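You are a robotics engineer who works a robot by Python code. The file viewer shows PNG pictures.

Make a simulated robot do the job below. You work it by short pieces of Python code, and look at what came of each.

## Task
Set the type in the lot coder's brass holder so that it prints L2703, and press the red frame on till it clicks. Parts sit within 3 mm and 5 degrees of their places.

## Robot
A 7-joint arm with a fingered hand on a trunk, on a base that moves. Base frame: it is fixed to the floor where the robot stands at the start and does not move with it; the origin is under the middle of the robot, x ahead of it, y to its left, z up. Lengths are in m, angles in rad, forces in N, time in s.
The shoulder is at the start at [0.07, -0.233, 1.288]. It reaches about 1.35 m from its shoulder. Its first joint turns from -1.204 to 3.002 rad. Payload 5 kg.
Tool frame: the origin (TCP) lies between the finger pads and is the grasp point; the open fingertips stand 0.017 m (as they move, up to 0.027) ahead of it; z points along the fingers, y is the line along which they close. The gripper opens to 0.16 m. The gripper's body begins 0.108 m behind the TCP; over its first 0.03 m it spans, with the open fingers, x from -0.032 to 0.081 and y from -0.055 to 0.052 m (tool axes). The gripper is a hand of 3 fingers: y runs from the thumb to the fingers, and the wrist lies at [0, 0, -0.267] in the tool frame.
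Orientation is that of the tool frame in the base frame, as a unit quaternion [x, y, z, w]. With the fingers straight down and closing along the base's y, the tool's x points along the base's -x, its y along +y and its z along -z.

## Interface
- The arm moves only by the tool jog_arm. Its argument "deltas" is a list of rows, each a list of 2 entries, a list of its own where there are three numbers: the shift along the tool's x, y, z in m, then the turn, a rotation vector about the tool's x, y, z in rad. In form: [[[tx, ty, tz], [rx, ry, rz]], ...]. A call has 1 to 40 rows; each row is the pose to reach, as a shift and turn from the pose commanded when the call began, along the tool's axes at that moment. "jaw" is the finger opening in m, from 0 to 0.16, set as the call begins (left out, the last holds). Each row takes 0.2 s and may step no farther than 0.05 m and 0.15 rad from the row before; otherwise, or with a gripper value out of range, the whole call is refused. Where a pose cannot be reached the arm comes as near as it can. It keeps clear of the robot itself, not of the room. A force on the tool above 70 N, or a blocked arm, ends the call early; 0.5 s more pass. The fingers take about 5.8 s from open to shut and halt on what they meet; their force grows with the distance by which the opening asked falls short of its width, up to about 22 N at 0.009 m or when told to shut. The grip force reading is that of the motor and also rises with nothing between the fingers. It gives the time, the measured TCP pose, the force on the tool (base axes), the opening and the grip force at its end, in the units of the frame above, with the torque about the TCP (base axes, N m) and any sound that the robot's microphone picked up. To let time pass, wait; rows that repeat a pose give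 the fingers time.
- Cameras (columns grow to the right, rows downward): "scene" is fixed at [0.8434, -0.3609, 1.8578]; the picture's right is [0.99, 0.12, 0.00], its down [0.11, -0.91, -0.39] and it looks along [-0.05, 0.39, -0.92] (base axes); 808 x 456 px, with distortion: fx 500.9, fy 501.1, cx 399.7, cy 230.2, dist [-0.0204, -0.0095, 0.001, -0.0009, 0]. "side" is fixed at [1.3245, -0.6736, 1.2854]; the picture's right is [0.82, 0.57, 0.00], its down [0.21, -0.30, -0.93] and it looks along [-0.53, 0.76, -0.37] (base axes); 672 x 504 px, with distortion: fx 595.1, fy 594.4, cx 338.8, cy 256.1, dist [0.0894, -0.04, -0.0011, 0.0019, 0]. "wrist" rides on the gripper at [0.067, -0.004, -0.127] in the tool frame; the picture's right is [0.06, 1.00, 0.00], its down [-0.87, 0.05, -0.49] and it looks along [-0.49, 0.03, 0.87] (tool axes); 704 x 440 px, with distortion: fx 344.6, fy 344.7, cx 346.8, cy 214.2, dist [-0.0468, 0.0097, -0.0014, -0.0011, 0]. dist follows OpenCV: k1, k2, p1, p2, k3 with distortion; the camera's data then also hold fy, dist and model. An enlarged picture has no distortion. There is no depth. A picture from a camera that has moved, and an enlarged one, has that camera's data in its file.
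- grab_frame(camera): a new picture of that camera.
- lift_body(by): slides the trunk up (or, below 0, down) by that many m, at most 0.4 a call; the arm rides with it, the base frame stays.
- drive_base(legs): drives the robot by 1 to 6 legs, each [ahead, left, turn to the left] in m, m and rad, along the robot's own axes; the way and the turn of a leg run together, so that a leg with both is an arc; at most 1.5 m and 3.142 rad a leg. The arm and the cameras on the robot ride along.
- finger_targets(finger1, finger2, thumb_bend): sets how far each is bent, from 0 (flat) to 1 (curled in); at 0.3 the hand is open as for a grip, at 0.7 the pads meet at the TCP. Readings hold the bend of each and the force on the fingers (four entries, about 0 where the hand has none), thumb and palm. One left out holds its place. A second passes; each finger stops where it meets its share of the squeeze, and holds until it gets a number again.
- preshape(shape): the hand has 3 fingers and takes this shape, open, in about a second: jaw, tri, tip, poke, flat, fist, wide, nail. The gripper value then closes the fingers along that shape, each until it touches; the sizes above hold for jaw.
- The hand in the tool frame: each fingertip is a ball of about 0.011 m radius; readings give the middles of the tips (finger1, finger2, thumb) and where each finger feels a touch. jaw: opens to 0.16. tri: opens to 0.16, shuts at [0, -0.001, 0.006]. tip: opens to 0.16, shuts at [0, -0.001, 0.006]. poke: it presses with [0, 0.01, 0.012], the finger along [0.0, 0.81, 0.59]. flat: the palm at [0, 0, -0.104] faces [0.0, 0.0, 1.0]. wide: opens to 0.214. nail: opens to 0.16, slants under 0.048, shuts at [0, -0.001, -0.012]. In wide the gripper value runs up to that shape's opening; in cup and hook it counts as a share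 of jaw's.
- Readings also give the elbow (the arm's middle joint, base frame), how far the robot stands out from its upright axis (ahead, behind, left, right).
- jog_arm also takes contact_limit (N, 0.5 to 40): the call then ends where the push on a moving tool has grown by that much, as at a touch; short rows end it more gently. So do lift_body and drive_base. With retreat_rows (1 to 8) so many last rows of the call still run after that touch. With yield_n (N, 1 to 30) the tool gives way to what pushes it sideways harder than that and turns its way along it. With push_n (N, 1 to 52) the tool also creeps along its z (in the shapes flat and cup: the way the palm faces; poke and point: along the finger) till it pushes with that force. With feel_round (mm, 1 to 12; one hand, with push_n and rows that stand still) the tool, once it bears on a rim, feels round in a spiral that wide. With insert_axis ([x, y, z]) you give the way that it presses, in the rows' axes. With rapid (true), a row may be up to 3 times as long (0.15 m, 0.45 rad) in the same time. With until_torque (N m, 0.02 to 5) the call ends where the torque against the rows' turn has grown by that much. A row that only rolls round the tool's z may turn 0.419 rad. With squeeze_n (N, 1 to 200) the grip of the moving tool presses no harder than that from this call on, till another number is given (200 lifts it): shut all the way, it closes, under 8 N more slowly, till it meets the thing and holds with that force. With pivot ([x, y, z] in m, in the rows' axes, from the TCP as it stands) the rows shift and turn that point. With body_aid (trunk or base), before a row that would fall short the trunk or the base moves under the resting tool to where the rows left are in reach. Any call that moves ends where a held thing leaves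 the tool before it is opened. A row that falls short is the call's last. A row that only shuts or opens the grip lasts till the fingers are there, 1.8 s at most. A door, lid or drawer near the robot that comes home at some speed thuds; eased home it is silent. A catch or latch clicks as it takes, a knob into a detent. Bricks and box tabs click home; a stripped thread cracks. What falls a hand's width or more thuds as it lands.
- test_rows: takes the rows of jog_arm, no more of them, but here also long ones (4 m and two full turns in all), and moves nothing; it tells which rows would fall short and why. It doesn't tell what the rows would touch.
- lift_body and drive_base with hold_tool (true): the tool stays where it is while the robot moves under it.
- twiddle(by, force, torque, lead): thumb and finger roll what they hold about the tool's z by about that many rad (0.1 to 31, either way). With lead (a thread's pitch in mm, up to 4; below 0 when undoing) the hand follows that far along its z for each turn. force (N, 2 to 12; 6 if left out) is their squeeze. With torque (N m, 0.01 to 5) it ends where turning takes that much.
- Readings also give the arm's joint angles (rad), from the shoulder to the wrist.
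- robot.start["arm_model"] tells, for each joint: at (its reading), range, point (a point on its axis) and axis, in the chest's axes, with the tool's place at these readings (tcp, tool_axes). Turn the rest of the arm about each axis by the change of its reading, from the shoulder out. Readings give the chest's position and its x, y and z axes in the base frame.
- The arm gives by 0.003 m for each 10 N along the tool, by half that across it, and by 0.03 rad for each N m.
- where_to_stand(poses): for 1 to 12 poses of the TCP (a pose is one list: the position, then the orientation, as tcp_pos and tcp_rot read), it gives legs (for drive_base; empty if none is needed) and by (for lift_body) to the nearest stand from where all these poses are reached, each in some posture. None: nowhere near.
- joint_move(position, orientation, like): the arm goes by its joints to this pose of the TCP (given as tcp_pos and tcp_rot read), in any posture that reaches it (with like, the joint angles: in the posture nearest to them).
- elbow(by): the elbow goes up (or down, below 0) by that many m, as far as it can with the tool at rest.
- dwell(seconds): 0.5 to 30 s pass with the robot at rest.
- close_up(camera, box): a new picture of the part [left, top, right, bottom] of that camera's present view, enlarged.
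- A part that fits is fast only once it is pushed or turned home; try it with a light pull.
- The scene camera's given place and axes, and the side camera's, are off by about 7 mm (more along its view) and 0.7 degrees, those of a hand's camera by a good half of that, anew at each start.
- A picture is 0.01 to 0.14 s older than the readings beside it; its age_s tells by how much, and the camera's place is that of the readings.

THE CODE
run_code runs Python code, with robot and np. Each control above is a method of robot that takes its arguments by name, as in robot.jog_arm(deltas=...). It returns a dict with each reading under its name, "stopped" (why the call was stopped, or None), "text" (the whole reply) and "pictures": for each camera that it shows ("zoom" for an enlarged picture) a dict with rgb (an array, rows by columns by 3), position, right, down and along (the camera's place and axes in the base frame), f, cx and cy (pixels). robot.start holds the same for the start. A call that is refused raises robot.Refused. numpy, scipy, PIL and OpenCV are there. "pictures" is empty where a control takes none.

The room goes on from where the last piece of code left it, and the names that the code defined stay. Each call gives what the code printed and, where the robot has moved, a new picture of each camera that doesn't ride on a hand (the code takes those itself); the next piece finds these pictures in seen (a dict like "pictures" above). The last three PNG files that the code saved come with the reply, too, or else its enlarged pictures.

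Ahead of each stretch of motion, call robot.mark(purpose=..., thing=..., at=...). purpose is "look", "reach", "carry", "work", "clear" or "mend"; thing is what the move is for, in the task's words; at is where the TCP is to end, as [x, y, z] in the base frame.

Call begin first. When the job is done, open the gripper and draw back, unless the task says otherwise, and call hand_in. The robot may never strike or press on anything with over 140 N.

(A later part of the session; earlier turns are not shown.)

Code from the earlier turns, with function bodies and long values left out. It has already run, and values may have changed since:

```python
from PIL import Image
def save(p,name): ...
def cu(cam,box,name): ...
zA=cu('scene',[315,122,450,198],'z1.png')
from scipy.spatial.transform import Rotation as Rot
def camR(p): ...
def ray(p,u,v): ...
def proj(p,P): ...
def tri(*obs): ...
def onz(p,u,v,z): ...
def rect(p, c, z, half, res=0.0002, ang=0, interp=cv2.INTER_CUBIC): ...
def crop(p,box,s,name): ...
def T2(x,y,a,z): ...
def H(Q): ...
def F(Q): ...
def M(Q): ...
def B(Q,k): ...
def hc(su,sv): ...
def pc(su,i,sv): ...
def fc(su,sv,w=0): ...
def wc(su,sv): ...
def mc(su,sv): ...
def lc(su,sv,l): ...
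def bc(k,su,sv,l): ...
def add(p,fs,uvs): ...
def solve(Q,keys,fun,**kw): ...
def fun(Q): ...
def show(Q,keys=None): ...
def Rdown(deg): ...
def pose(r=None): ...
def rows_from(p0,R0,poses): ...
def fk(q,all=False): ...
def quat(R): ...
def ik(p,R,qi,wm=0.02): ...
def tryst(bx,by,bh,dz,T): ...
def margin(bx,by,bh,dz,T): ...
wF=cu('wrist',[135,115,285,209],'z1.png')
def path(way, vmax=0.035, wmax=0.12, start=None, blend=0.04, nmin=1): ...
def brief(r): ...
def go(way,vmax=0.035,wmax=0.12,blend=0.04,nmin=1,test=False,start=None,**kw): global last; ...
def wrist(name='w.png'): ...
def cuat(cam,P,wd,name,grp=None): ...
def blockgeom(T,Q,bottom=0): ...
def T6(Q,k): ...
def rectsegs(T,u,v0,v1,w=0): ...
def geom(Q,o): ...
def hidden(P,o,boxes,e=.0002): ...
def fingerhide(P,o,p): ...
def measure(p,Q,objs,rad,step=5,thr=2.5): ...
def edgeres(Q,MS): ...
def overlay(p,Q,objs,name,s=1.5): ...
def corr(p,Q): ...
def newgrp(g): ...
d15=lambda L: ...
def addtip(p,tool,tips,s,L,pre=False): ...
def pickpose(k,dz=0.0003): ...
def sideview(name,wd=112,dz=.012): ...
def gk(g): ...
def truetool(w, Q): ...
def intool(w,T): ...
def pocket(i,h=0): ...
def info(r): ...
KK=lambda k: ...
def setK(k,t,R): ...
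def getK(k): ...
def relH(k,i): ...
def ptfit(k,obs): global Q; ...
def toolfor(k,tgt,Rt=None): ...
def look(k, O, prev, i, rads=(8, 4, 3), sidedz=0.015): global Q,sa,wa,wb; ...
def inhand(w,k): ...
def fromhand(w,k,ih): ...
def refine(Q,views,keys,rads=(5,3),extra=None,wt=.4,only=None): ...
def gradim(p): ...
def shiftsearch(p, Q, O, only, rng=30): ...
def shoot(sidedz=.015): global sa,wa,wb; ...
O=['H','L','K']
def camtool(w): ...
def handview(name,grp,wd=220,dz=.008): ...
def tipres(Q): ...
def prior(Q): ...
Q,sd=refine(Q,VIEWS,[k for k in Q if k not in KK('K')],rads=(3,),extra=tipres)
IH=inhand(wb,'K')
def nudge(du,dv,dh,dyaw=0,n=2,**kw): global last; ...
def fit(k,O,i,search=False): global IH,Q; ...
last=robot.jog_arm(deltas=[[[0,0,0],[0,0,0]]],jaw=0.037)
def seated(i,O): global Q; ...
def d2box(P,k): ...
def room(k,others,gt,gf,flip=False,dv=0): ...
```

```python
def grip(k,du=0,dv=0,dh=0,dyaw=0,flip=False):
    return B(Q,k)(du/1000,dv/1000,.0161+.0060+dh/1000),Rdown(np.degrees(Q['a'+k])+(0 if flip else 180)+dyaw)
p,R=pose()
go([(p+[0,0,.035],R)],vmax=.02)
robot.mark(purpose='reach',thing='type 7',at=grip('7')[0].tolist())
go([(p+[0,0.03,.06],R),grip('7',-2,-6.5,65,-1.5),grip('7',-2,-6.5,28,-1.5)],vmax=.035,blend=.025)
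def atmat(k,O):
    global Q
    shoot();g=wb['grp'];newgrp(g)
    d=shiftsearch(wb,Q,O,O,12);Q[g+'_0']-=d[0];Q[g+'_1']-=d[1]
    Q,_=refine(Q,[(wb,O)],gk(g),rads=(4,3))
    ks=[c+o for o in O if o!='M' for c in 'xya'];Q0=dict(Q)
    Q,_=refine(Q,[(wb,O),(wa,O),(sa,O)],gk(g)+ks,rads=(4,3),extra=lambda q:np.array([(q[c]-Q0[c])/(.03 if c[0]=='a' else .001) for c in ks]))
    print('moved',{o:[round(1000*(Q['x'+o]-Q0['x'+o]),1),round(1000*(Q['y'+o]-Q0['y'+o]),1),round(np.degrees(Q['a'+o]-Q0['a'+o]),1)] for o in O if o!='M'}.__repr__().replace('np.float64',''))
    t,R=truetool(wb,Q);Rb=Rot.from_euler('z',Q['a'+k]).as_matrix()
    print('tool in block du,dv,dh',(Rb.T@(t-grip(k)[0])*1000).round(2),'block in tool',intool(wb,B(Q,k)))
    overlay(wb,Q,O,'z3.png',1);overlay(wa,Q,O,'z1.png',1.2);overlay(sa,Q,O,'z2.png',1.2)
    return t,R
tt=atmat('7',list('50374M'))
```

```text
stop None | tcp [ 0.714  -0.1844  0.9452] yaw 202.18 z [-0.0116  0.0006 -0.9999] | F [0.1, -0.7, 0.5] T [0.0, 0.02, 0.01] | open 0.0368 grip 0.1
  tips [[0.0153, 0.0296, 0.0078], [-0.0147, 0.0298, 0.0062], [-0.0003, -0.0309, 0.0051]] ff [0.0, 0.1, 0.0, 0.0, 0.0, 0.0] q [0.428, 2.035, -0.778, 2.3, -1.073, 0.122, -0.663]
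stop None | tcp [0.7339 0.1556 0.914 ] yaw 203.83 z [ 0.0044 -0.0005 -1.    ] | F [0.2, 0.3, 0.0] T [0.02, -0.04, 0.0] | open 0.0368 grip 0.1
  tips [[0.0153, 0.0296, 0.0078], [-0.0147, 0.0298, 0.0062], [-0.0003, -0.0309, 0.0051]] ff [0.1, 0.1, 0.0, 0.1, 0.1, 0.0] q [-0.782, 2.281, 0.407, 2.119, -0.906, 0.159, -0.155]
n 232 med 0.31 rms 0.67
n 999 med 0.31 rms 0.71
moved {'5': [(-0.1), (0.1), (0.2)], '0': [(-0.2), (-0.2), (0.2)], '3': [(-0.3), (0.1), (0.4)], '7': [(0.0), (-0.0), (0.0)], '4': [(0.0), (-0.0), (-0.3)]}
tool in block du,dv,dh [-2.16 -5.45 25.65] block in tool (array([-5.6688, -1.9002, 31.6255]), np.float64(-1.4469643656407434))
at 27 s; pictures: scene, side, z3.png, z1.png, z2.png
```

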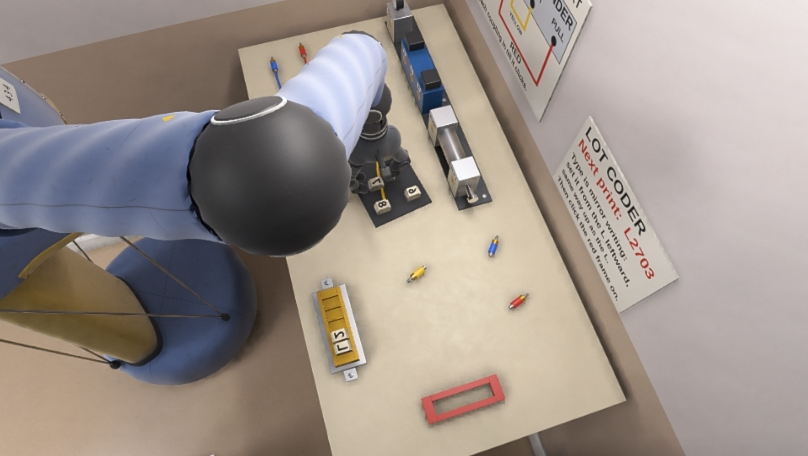

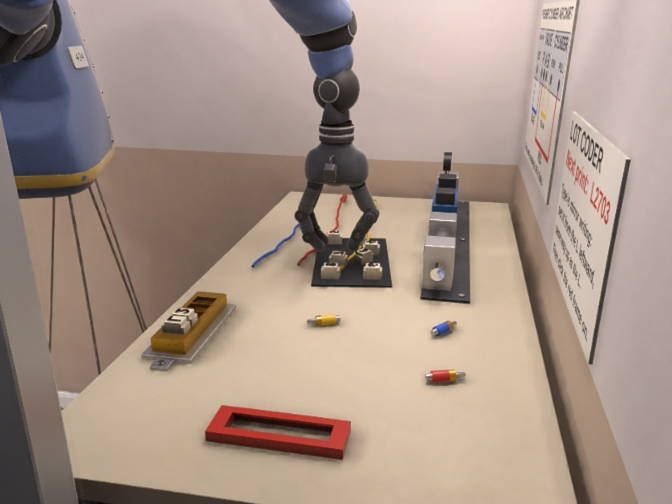

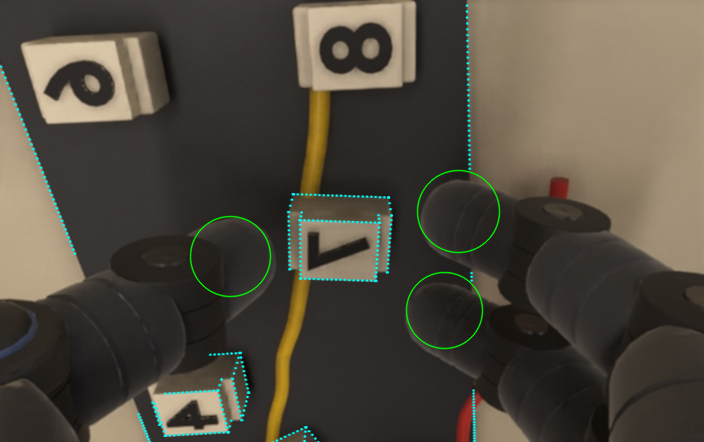

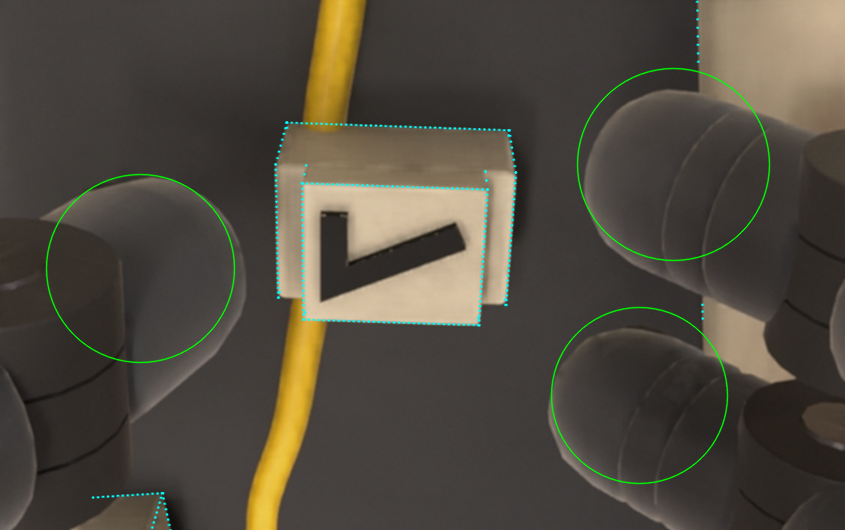

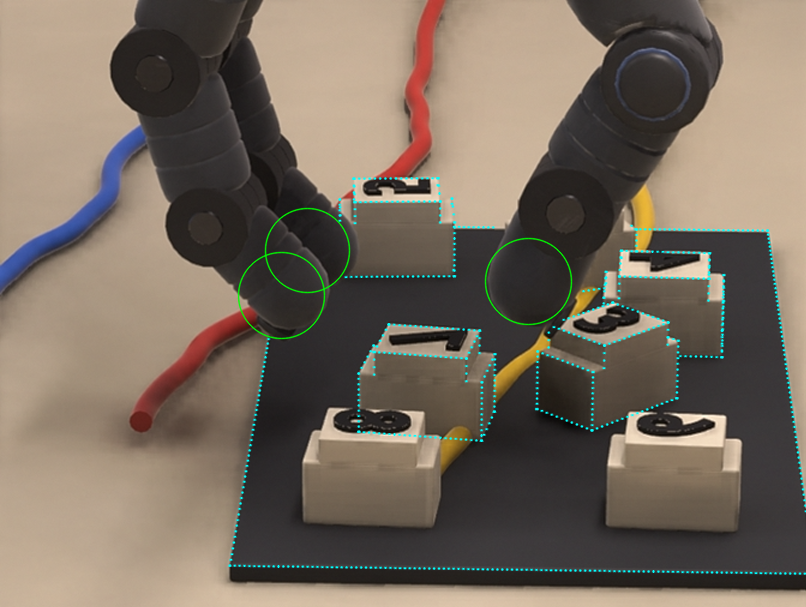

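```python
go([grip('7',-.6,-6.3,17,-1.5),grip('7',-.8,-6,1,-1.5),grip('7',-2.6,-1.6,0,-1.5)],vmax=.007,blend=.002,start=tt,contact_limit=5)
tt=atmat('7',list('50374M'))
```

```text
stop None | tcp [0.7352 0.1591 0.8884] yaw 203.83 z [-0.0012  0.0055 -1.    ] | F [-0.3, -1.1, -0.3] T [0.01, 0.01, 0.02] | open 0.0365 grip 0.1
  tips [[0.0153, 0.0296, 0.0078], [-0.0147, 0.0298, 0.0062], [-0.0003, -0.0309, 0.0051]] ff [0.0, 0.0, 0.0, 0.0, 0.0, 0.0] q [-0.829, 2.285, 0.407, 2.107, -0.873, 0.131, -0.159]
n 204 med 0.31 rms 0.54
n 946 med 0.32 rms 0.63
moved {'5': [(-0.1), (-0.0), (-0.1)], '0': [(0.2), (0.3), (-0.2)], '3': [(0.0), (0.4), (0.2)], '7': [(-0.2), (0.2), (-0.1)], '4': [(-0.1), (0.3), (-0.0)]}
tool in block du,dv,dh [-0.93 -2.55  1.08] block in tool (array([-2.5507, -0.8478,  7.0875]), np.float64(-1.3864990534148502))
at 29 s; pictures: scene, side, z3.png, z1.png, z2.png
```

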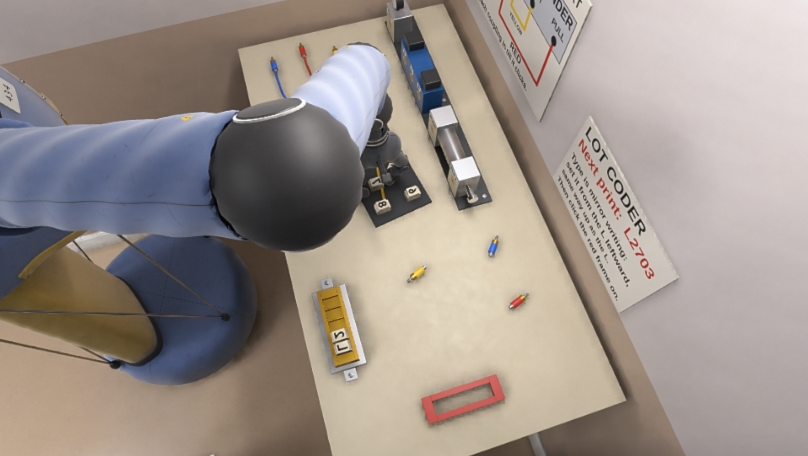

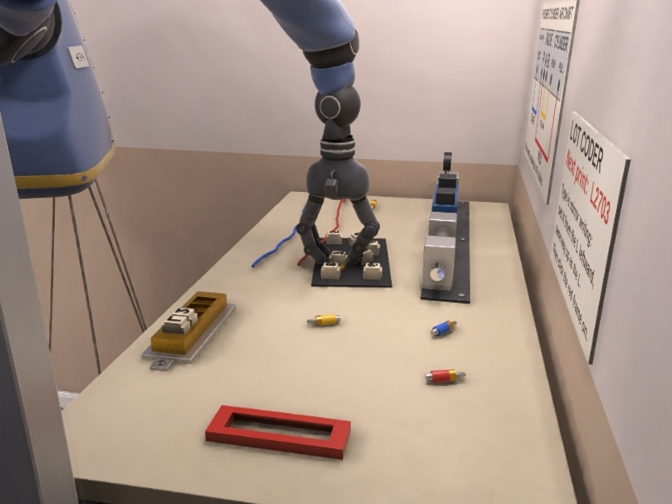

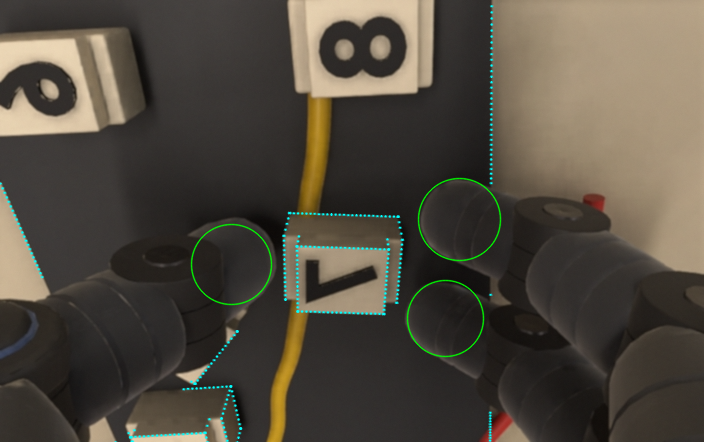

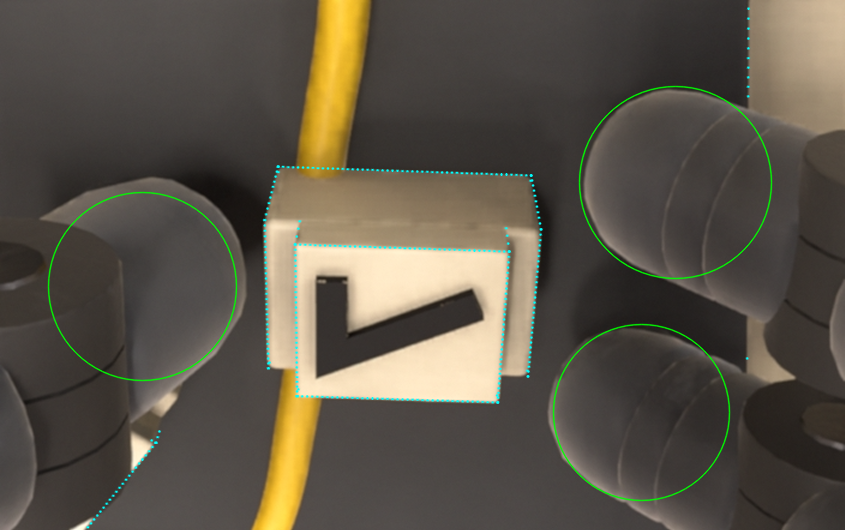

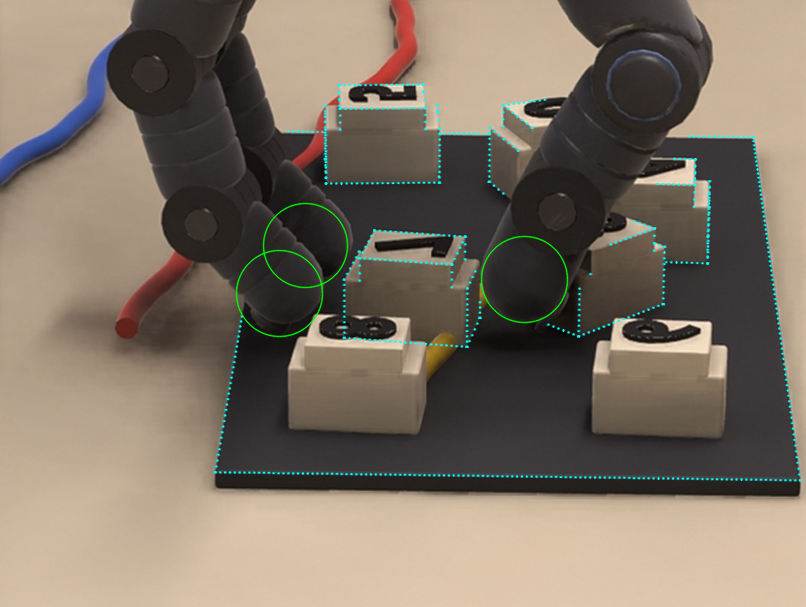

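```python
def close(d,n=3):
    global last
    rows=[[(np.array(d)/1000*min(1,(j+1)/2)).tolist(),[0,0,0]] for j in range(n)]
    last=robot.jog_arm(deltas=rows,jaw=0,squeeze_n=6);brief(last);info(last)
close([-2.3,.5,.9],4)
tt=atmat('7',list('50374M'))
```

```text
stop None | tcp [0.7342 0.1611 0.8877] yaw 203.83 z [-0.0012  0.0055 -1.    ] | F [0.6, 0.2, 0.7] T [-0.02, -0.02, -0.01] | open 0.0255 grip 4.3
  tips [[0.015, 0.0234, 0.0058], [-0.0147, 0.0243, 0.0065], [-0.0002, -0.0243, 0.004]] ff [1.6, 2.4, 0.0, 0.0, 4.3, 0.1] q [-0.834, 2.288, 0.408, 2.105, -0.869, 0.129, -0.155]
['mean force: [0.55, -0.39, 1.06]', 'touch: [[0.007, 0.0178, 0.0069], [-0.0117, 0.0175, 0.0069], [0.0003, -0.0147, 0.0054]]']
n 123 med 0.5 rms 1.05
n 732 med 0.37 rms 0.72
moved {'5': [(0.0), (0.0), (0.1)], '0': [(-0.0), (0.1), (-0.0)], '3': [(-0.1), (0.2), (-0.0)], '7': [(-0.4), (1.0), (-0.7)], '4': [(0.1), (-0.1), (0.0)]}
tool in block du,dv,dh [-0.76 -2.05  0.04] block in tool (array([-2.0243, -0.7294,  6.0523]), np.float64(-0.6450329056714637))
at 31 s; pictures: scene, side, z3.png, z1.png, z2.png
```

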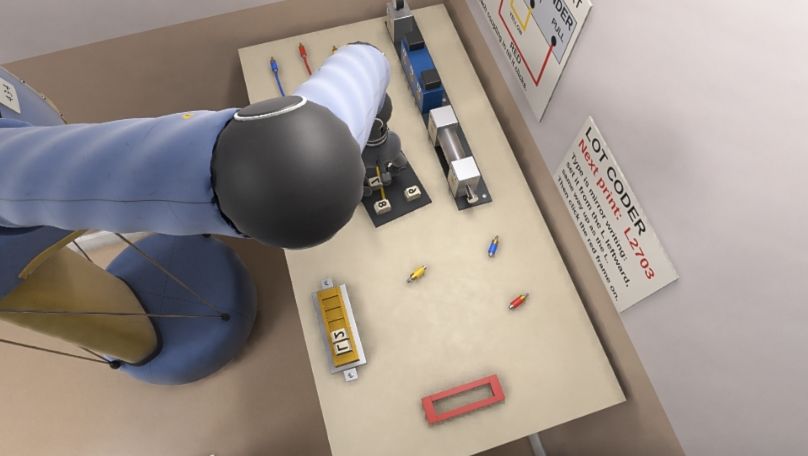

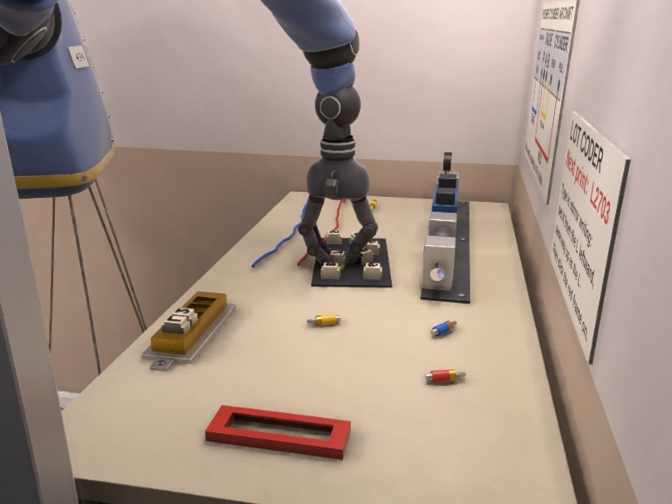

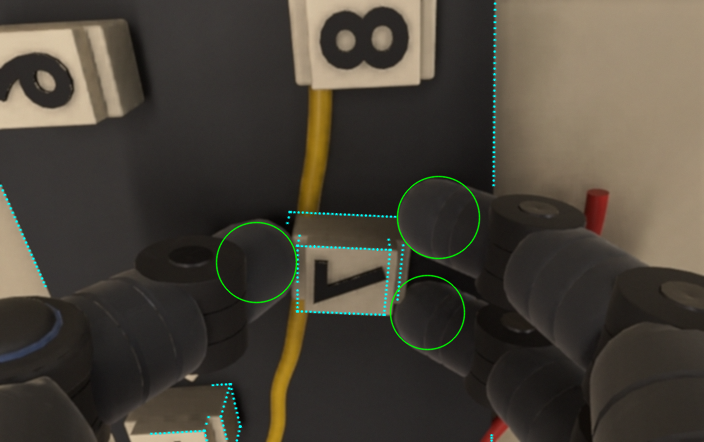

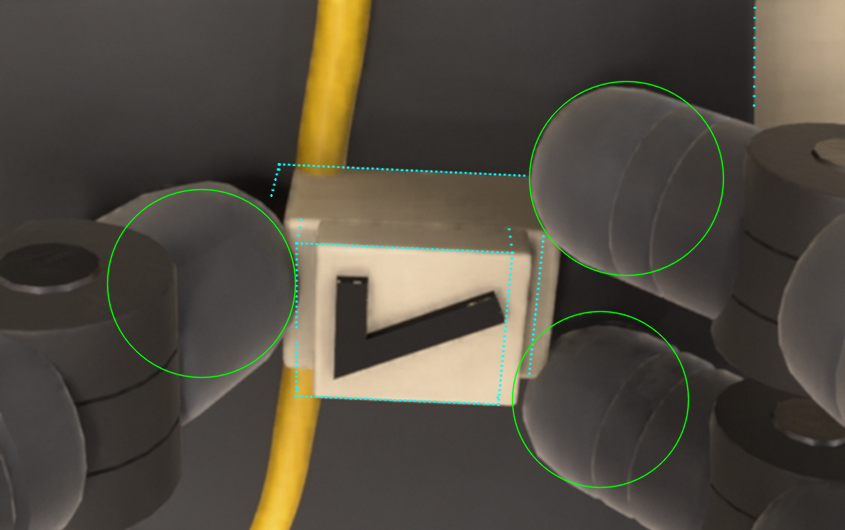

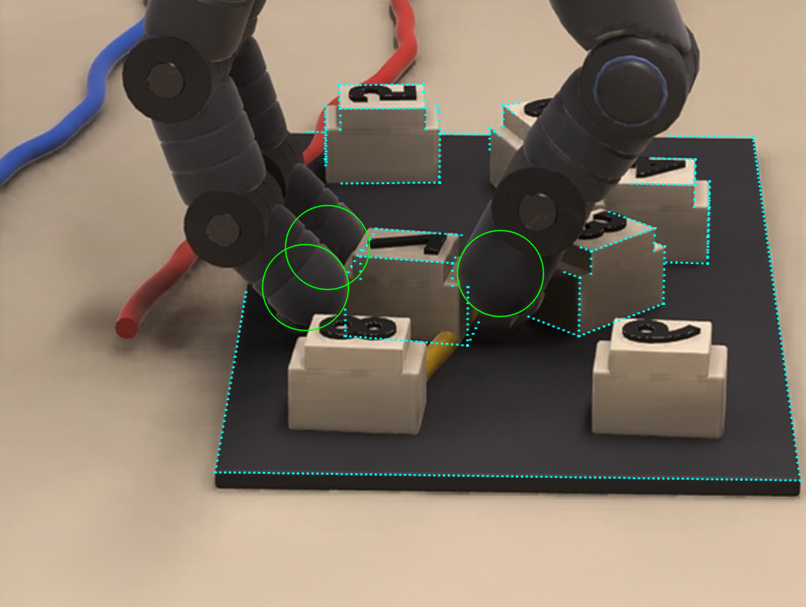

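```python
robot.mark(purpose='mend',thing='type 7',at=grip('7')[0].tolist())
z=[[0,0,0],[0,0,0]]
last=robot.jog_arm(deltas=[z,z,z,[[-.0015,.0002,0],[0,0,0]],[[-.003,.0004,0],[0,0,0]]],jaw=0.034);brief(last)
c=B(Q,'7')(-.0023,0,0);Q['x7'],Q['y7']=c[:2]
tt=atmat('7',list('50374M'))
```

```text
stop None | tcp [0.7326 0.1635 0.8878] yaw 203.83 z [-0.0012  0.0055 -1.    ] | F [-0.2, 0.9, -0.3] T [-0.03, -0.01, 0.03] | open 0.032 grip 0.0
  tips [[0.0152, 0.0269, 0.0068], [-0.0158, 0.028, 0.0072], [0.0, -0.0285, 0.0049]] ff [0.0, 0.1, 0.0, 0.0, 0.0, 0.0] q [-0.836, 2.293, 0.412, 2.107, -0.869, 0.131, -0.148]
n 182 med 0.29 rms 0.62
n 918 med 0.3 rms 0.65
moved {'5': [(0.1), (-0.1), (-0.0)], '0': [(0.1), (-0.1), (-0.0)], '3': [(0.4), (1.7), (-0.7)], '7': [(-0.1), (0.3), (-1.0)], '4': [(0.1), (-0.1), (-0.1)]}
tool in block du,dv,dh [0.83 0.55 0.46] block in tool (array([0.5667, 0.8478, 6.454 ]), np.float64(0.3164359424525912))
at 33 s; pictures: scene, side, z3.png, z1.png, z2.png
```

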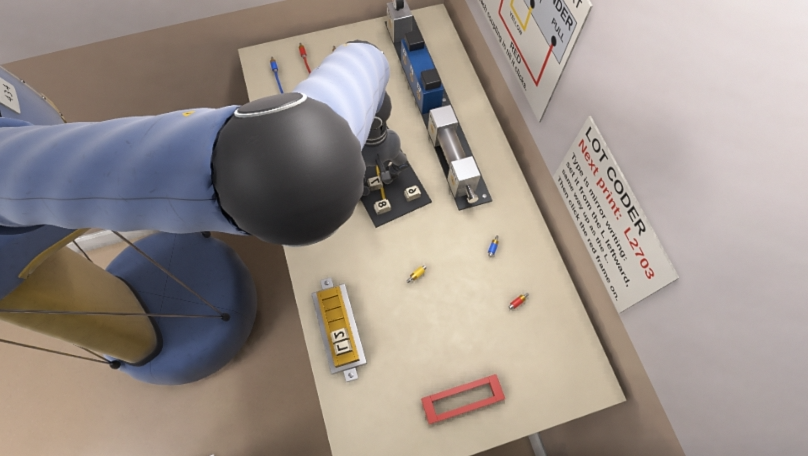

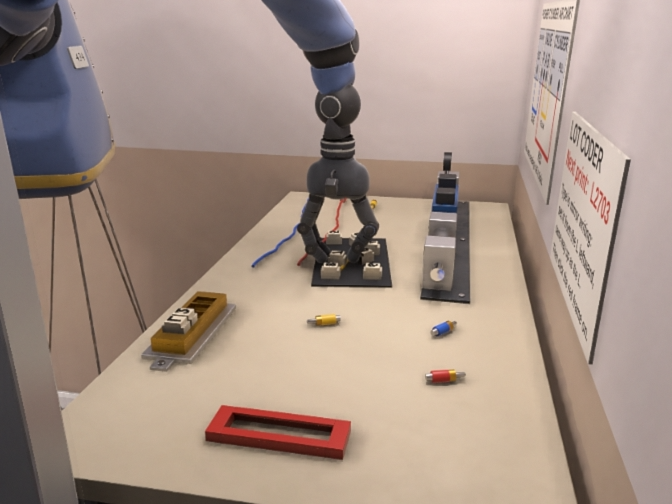

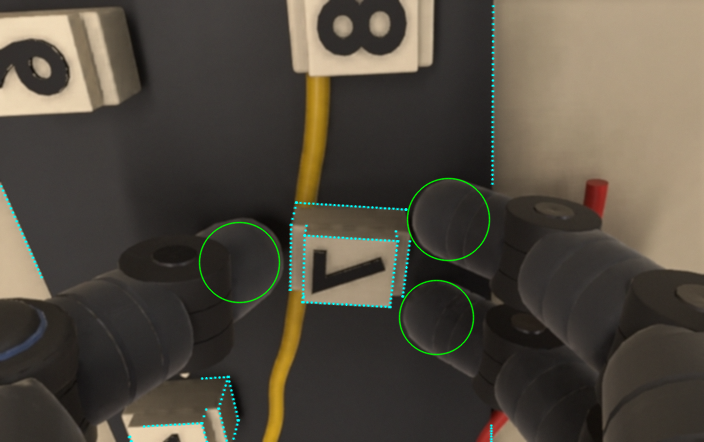

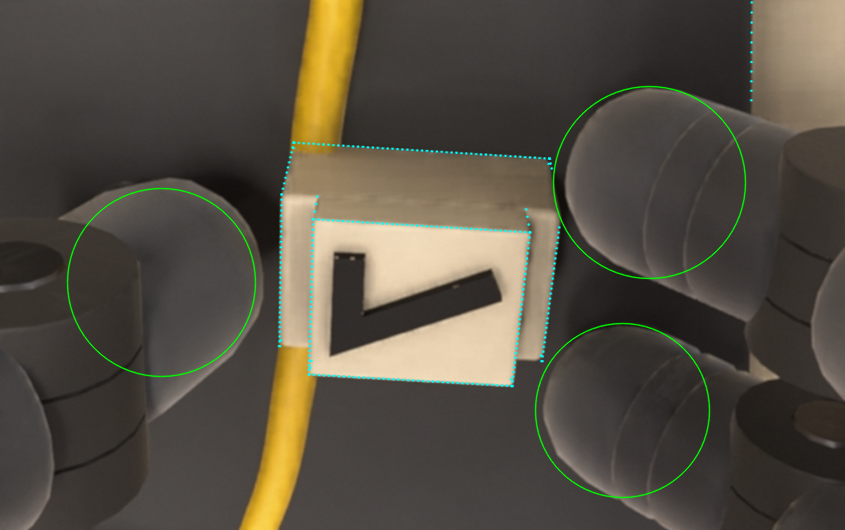

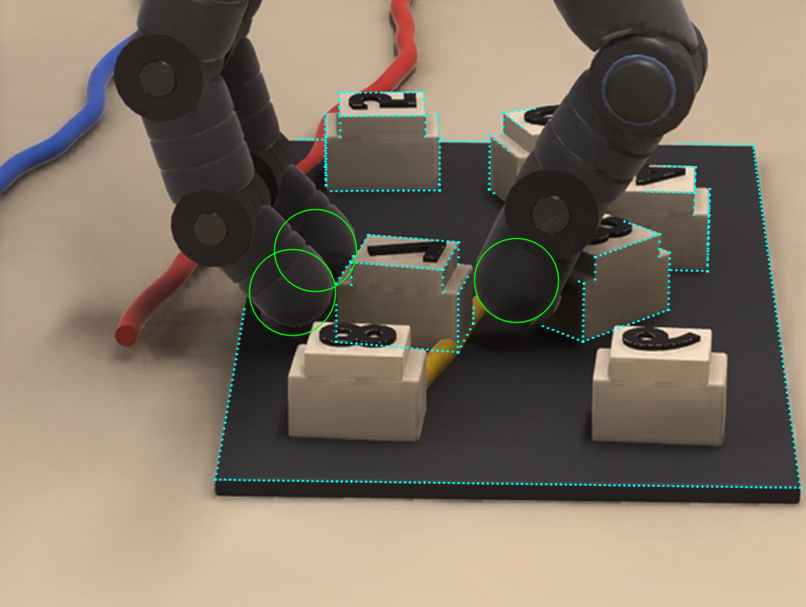

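```python
close([0,0,0],3)
assert min(last['finger forces'][0],last['finger forces'][1])>.4 and last['opening']>.022
robot.mark(purpose='carry',thing='type 7',at=pocket(2,.019).tolist())
p,R=pose();RH=Rdown(np.degrees(Q['ha'])+180-1);off=-RH@np.array([.0012,.0016,0])
go([(p+[0,0,.07],R),(pocket(2,.07)+off,RH),(pocket(2,.043)+off,RH)],vmax=.03,blend=.025);info(last)
shoot(.03);O=['H','L','P1','K'];fit('K',O,2,True)
```

```text
stop None | tcp [0.7325 0.1635 0.8878] yaw 203.83 z [-0.0012  0.0055 -1.    ] | F [0.0, -0.6, 0.4] T [0.01, -0.03, 0.01] | open 0.0252 grip 4.7
  tips [[0.0154, 0.0239, 0.0074], [-0.015, 0.0237, 0.0071], [0.0009, -0.025, 0.0041]] ff [3.0, 2.0, 0.0, 0.1, 5.1, 0.0] q [-0.836, 2.293, 0.412, 2.107, -0.869, 0.131, -0.148]
['mean force: [-0.2, -0.13, 0.11]', 'touch: [[0.0108, 0.0173, 0.0066], [-0.009, 0.017, 0.0064], [0.0, -0.0146, 0.006]]']
stop None | tcp [ 0.7059 -0.1623  0.9334] yaw 203.41 z [ 0.0022 -0.0039 -1.    ] | F [-0.6, 0.0, 0.5] T [0.02, -0.02, -0.02] | open 0.0258 grip 5.9
  tips [[0.0148, 0.0243, 0.0063], [-0.0152, 0.023, 0.0062], [0.0009, -0.025, 0.0041]] ff [3.9, 2.7, 0.1, 0.0, 6.5, 0.0] q [0.229, 2.086, -0.677, 2.33, -0.944, 0.098, -0.614]
['touch: [[0.0109, 0.0169, 0.0059], [-0.0089, 0.0169, 0.006], [-0.0003, -0.0148, 0.0061]]']
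n 276 med 0.33 rms 0.57
rigid: K in pocket 2 u,v,h mm [-0.72 -1.28 21.65] yaw,pitch,roll [ 0.87 -0.55 -0.62]
n 204 med 0.57 rms 0.92
n 1180 med 0.31 rms 0.72
K in pocket 2 u,v,h mm [-0.02  0.12 21.49] yaw,pitch,roll [-0.2   0.62  0.42]
in hand [ 0.08  0.95 22.51] turned since [-1.21 -0.98  1.04]
at 38 s; pictures: scene, side, z3.png, z1.png, z2.png
```

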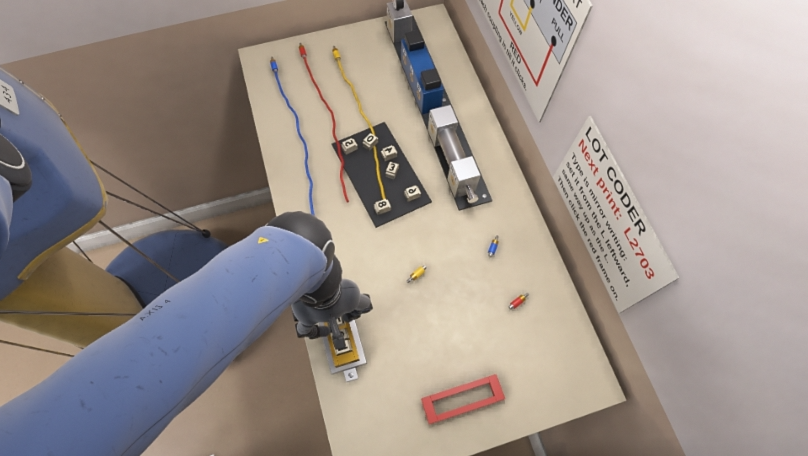

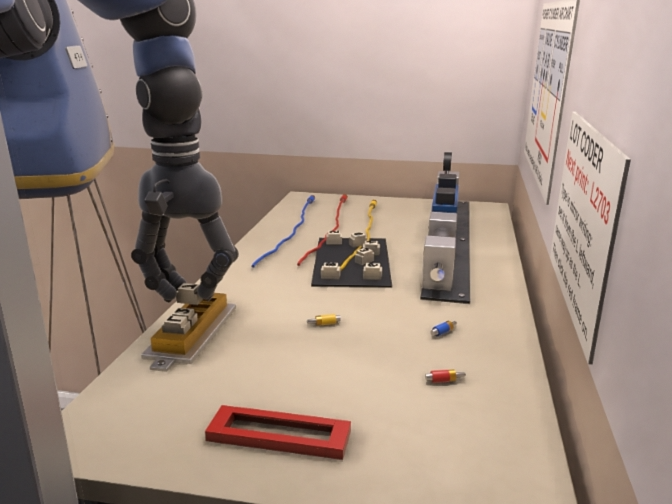

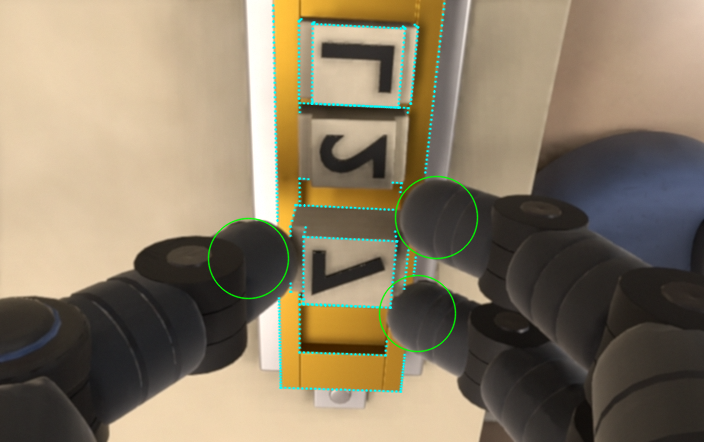

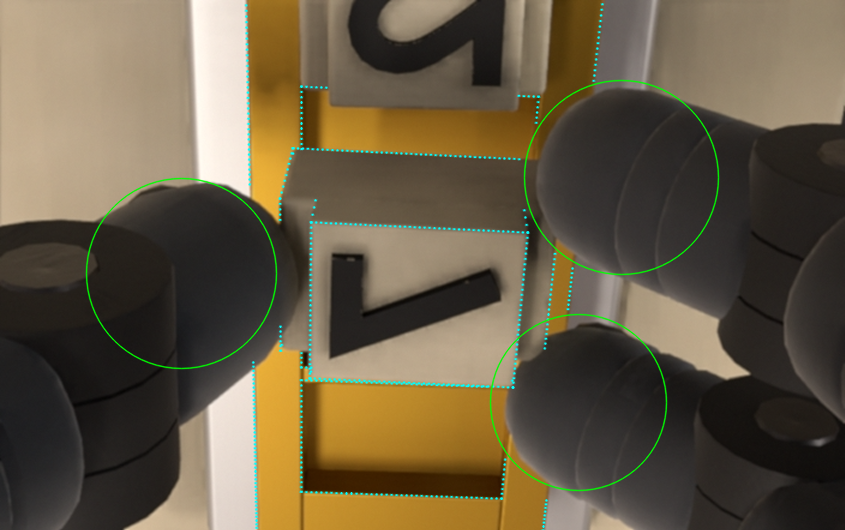

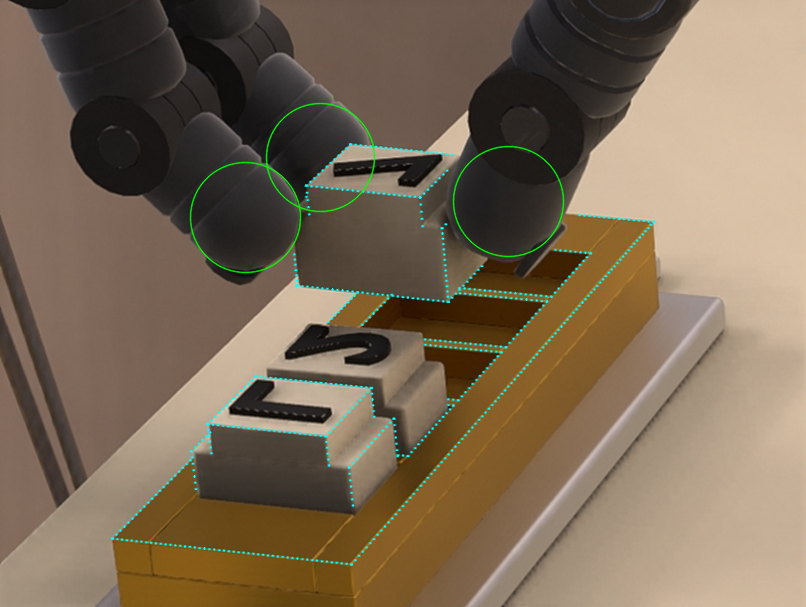

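```python
IH=inhand(wb,'K');O=['H','L','J1','K']
nudge(0,-.3,-19.5,.2,n=5)
shoot();fit('K',O,2)
```

```text
stop None | tcp [ 0.7062 -0.1639  0.9142] yaw 203.41 z [ 0.0006 -0.0028 -1.    ] | F [-0.6, 0.1, -0.1] T [0.01, 0.02, -0.01] | open 0.0258 grip 5.5
  tips [[0.0148, 0.0243, 0.0063], [-0.0152, 0.023, 0.0062], [0.0009, -0.025, 0.0041]] ff [3.9, 2.7, 0.0, 0.0, 6.7, 0.0] q [0.211, 2.056, -0.689, 2.321, -0.937, 0.061, -0.62]
['touch: [[0.0113, 0.0172, 0.0061], [-0.009, 0.017, 0.0061], [-0.0001, -0.015, 0.0064]]']
n 386 med 0.3 rms 0.45
rigid: K in pocket 2 u,v,h mm [0.1  0.32 1.77] yaw,pitch,roll [-0.18  0.61  0.5 ]
n 1310 med 0.29 rms 0.67
K in pocket 2 u,v,h mm [ 0.2  -0.46  2.64] yaw,pitch,roll [-0.36  0.53 -0.23]
in hand [ 0.87  0.84 21.6 ] turned since [0.09 0.72 0.18]
at 39 s; pictures: scene, side, z3.png, z1.png, z2.png
```

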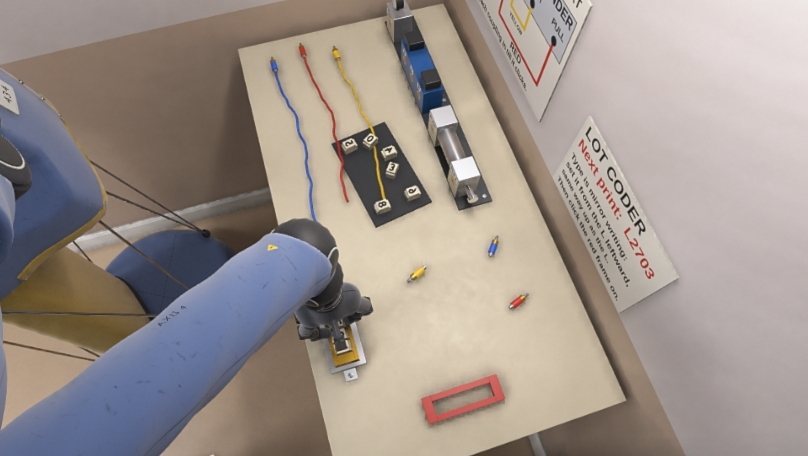

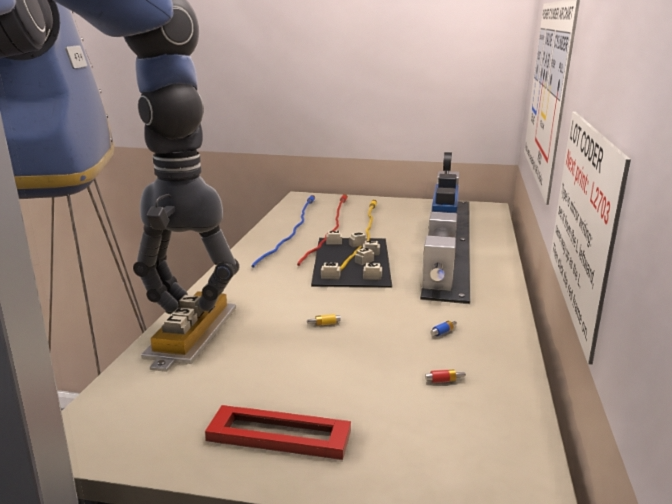

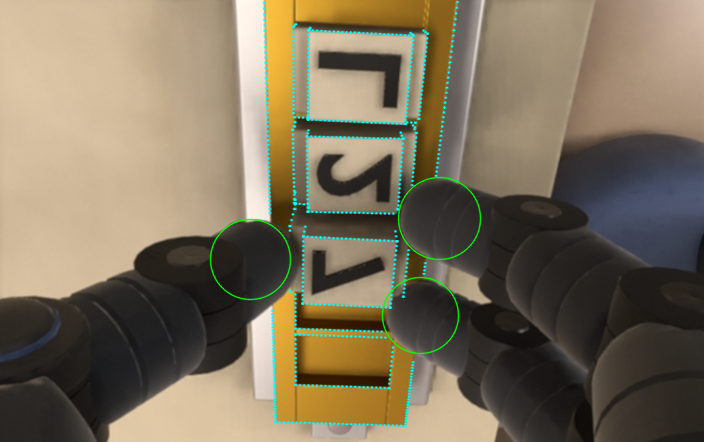

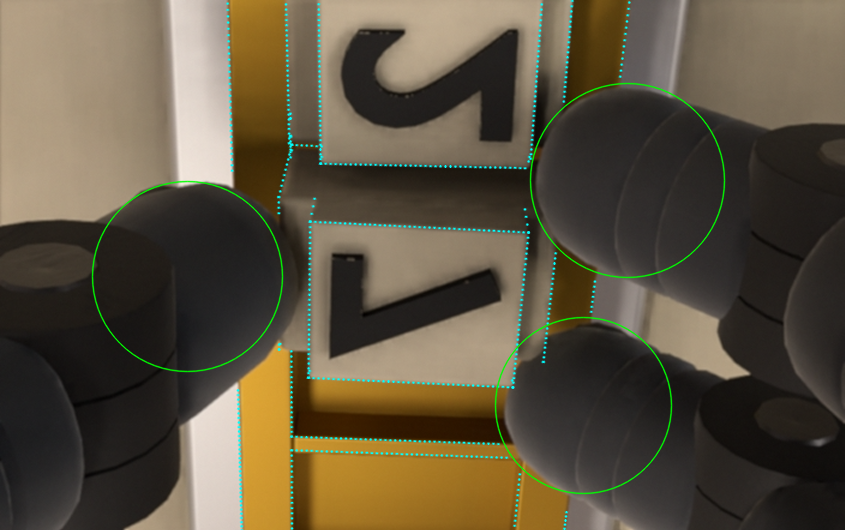

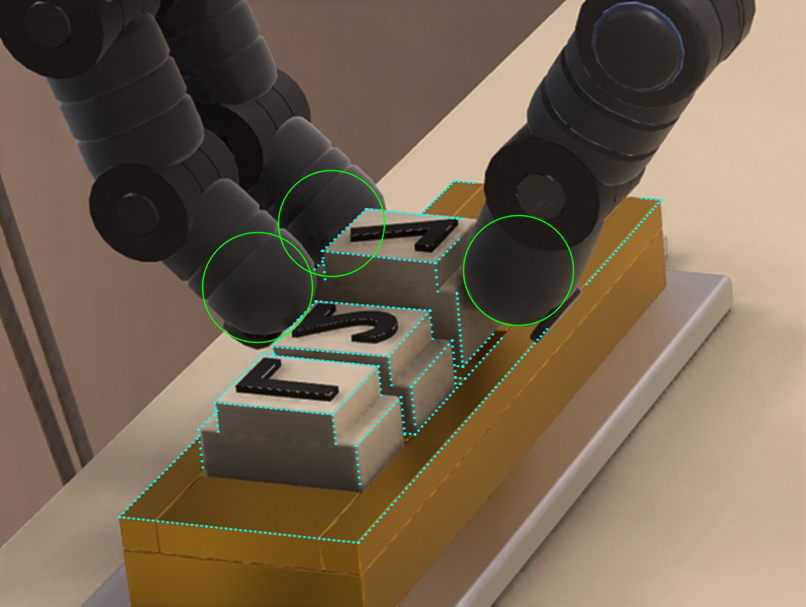

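```python
nudge(-.1,0,-5.6,.2,n=5,contact_limit=4)
shoot();fit('K',O,2)
```

```text
stop None | tcp [ 0.7059 -0.1621  0.9092] yaw 203.26 z [ 0.0006 -0.0028 -1.    ] | F [-0.5, -1.4, 1.2] T [-0.05, 0.05, 0.02] | open 0.0259 grip 5.8
  tips [[0.0148, 0.0243, 0.0063], [-0.0152, 0.023, 0.0062], [0.0009, -0.025, 0.0041]] ff [4.9, 2.6, 0.0, 0.0, 6.2, 0.1] q [0.206, 2.047, -0.689, 2.32, -0.939, 0.052, -0.618]
['touch: [[0.0115, 0.0167, 0.0073], [-0.0093, 0.0175, 0.0054], [0.0004, -0.0153, 0.0055]]']
n 399 med 0.54 rms 0.91
rigid: K in pocket 2 u,v,h mm [-0.08  0.8  -2.46] yaw,pitch,roll [-0.2   0.57  0.38]
n 1281 med 0.48 rms 0.86
K in pocket 2 u,v,h mm [-0.21  0.27 -2.03] yaw,pitch,roll [-0.13  0.54 -0.24]
in hand [ 0.6   1.01 22.1 ] turned since [-0.    0.63 -0.11]
at 41 s; pictures: scene, side, z3.png, z1.png, z2.png
```

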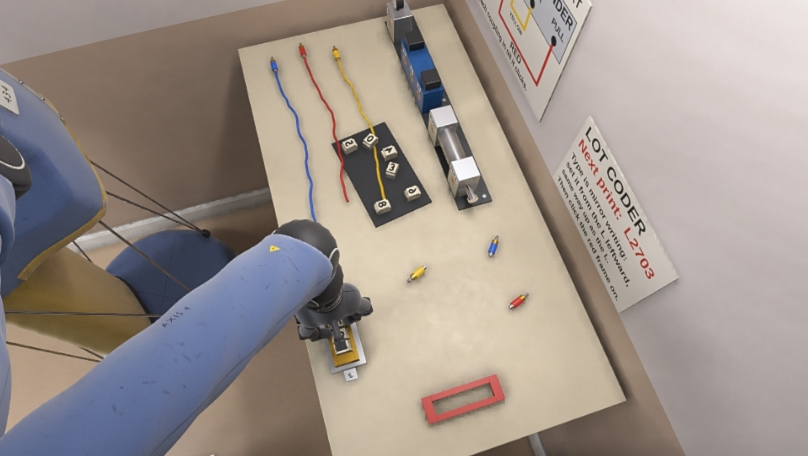

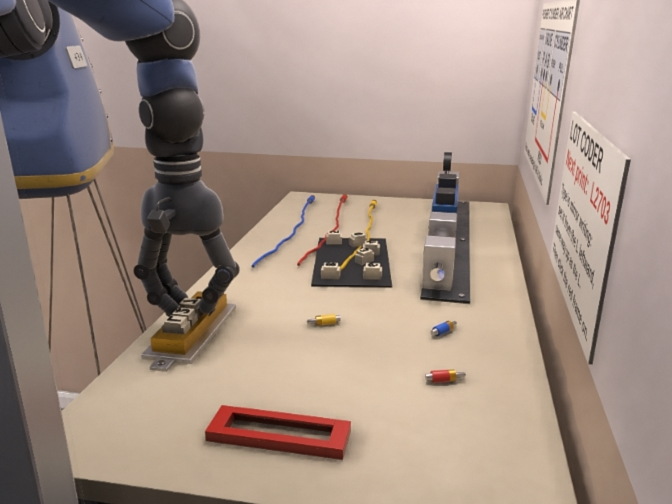

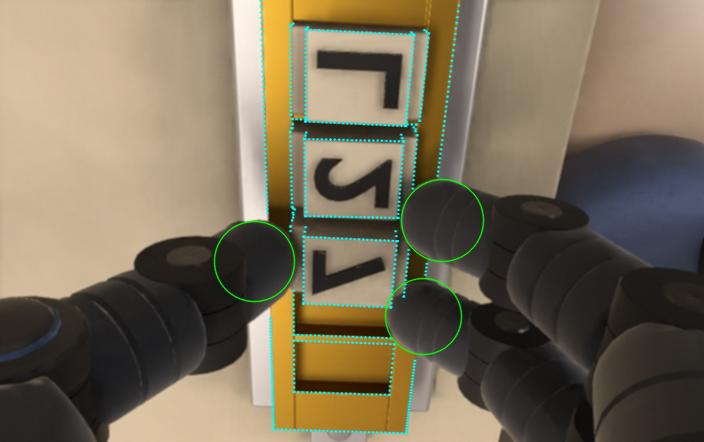

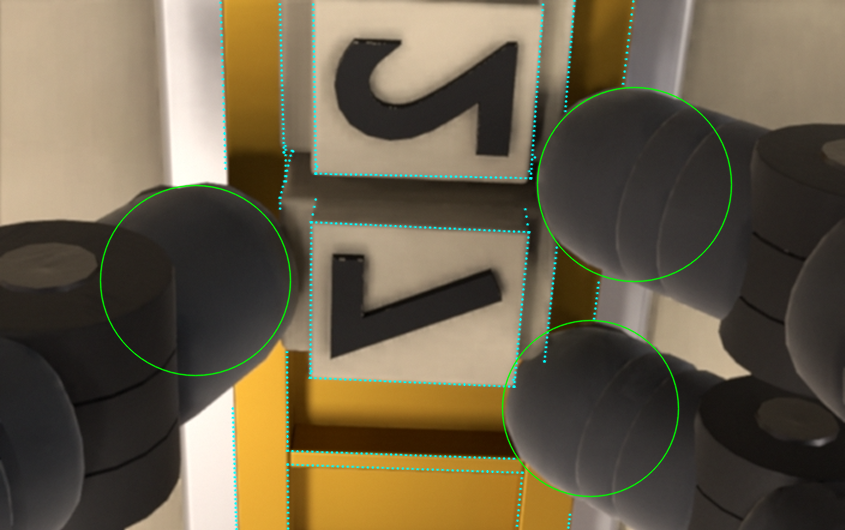

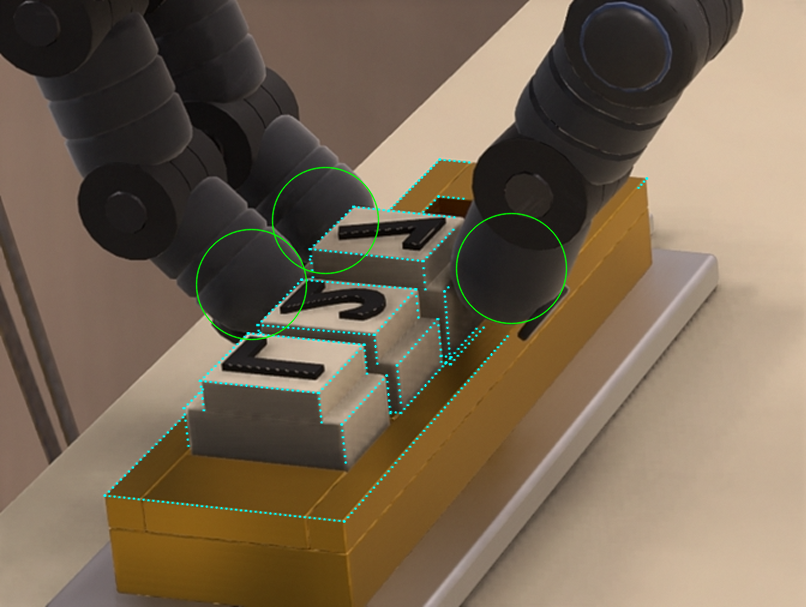

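```python
robot.mark(purpose='clear',thing='type 7',at=pocket(2,.055).tolist())
last=robot.jog_arm(deltas=[[[0,0,.0005],[0,0,0]]],jaw=0.036);brief(last);info(last)
seated(2,['H','L','P1'])
print('0',room('0','345',.003,.006,True),room('0','345',.004,.004,True,-.001))
print('3',room('3','45',.0015,.006,True),room('3','45',.003,.006,True,.005),room('3','45',.003,.006,True,-.005))
ims=[rect(p,B(Q,k)(0,0,0),Q['mz']+Q['b2']+.001,.015,.0001,Q['a'+k]+a)[:,::-1] for k in '03' for p,a in((zA,0),(zA,np.pi),(wF,0),(wF,np.pi))]
Image.fromarray(np.vstack([np.hstack(ims[:4]),np.hstack(ims[4:])])).save('r.png')
```

```text
stop None | tcp [ 0.7062 -0.1618  0.908 ] yaw 203.51 z [ 0.0006 -0.0028 -1.    ] | F [0.1, -0.6, 0.3] T [0.01, -0.01, 0.01] | open 0.0342 grip 0.0
  tips [[0.0149, 0.0293, 0.006], [-0.015, 0.0274, 0.0066], [0.0003, -0.0299, 0.0042]] ff [0.0, 0.0, 0.0, 0.1, 0.0, 0.0] q [0.204, 2.046, -0.688, 2.32, -0.937, 0.051, -0.618]
[]
n 326 med 0.29 rms 0.49
n 1105 med 0.28 rms 0.62
J2 in pocket 2 u,v,h mm [ 0.04  0.08 -6.38] yaw,pitch,roll [-0.03 -0.2  -0.11]
0 [('thumb', (np.float64(2.4), '5')), ('f1', (np.float64(26.2), '4')), ('f2', (np.float64(45.9), '5'))] [('thumb', (np.float64(3.6), '5')), ('f1', (np.float64(24.4), '4')), ('f2', (np.float64(44.4), '5'))]
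3 [('thumb', (np.float64(-2.2), '4')), ('f1', (np.float64(44.0), '4')), ('f2', (np.float64(56.6), '4'))] [('thumb', (np.float64(0.3), '4')), ('f1', (np.float64(45.1), '4')), ('f2', (np.float64(59.7), '4'))] [('thumb', (np.float64(-6.5), '4')), ('f1', (np.float64(43.2), '4')), ('f2', (np.float64(53.7), '4'))]
at 42 s; pictures: scene, side, z1.png, z2.png, r.png
```

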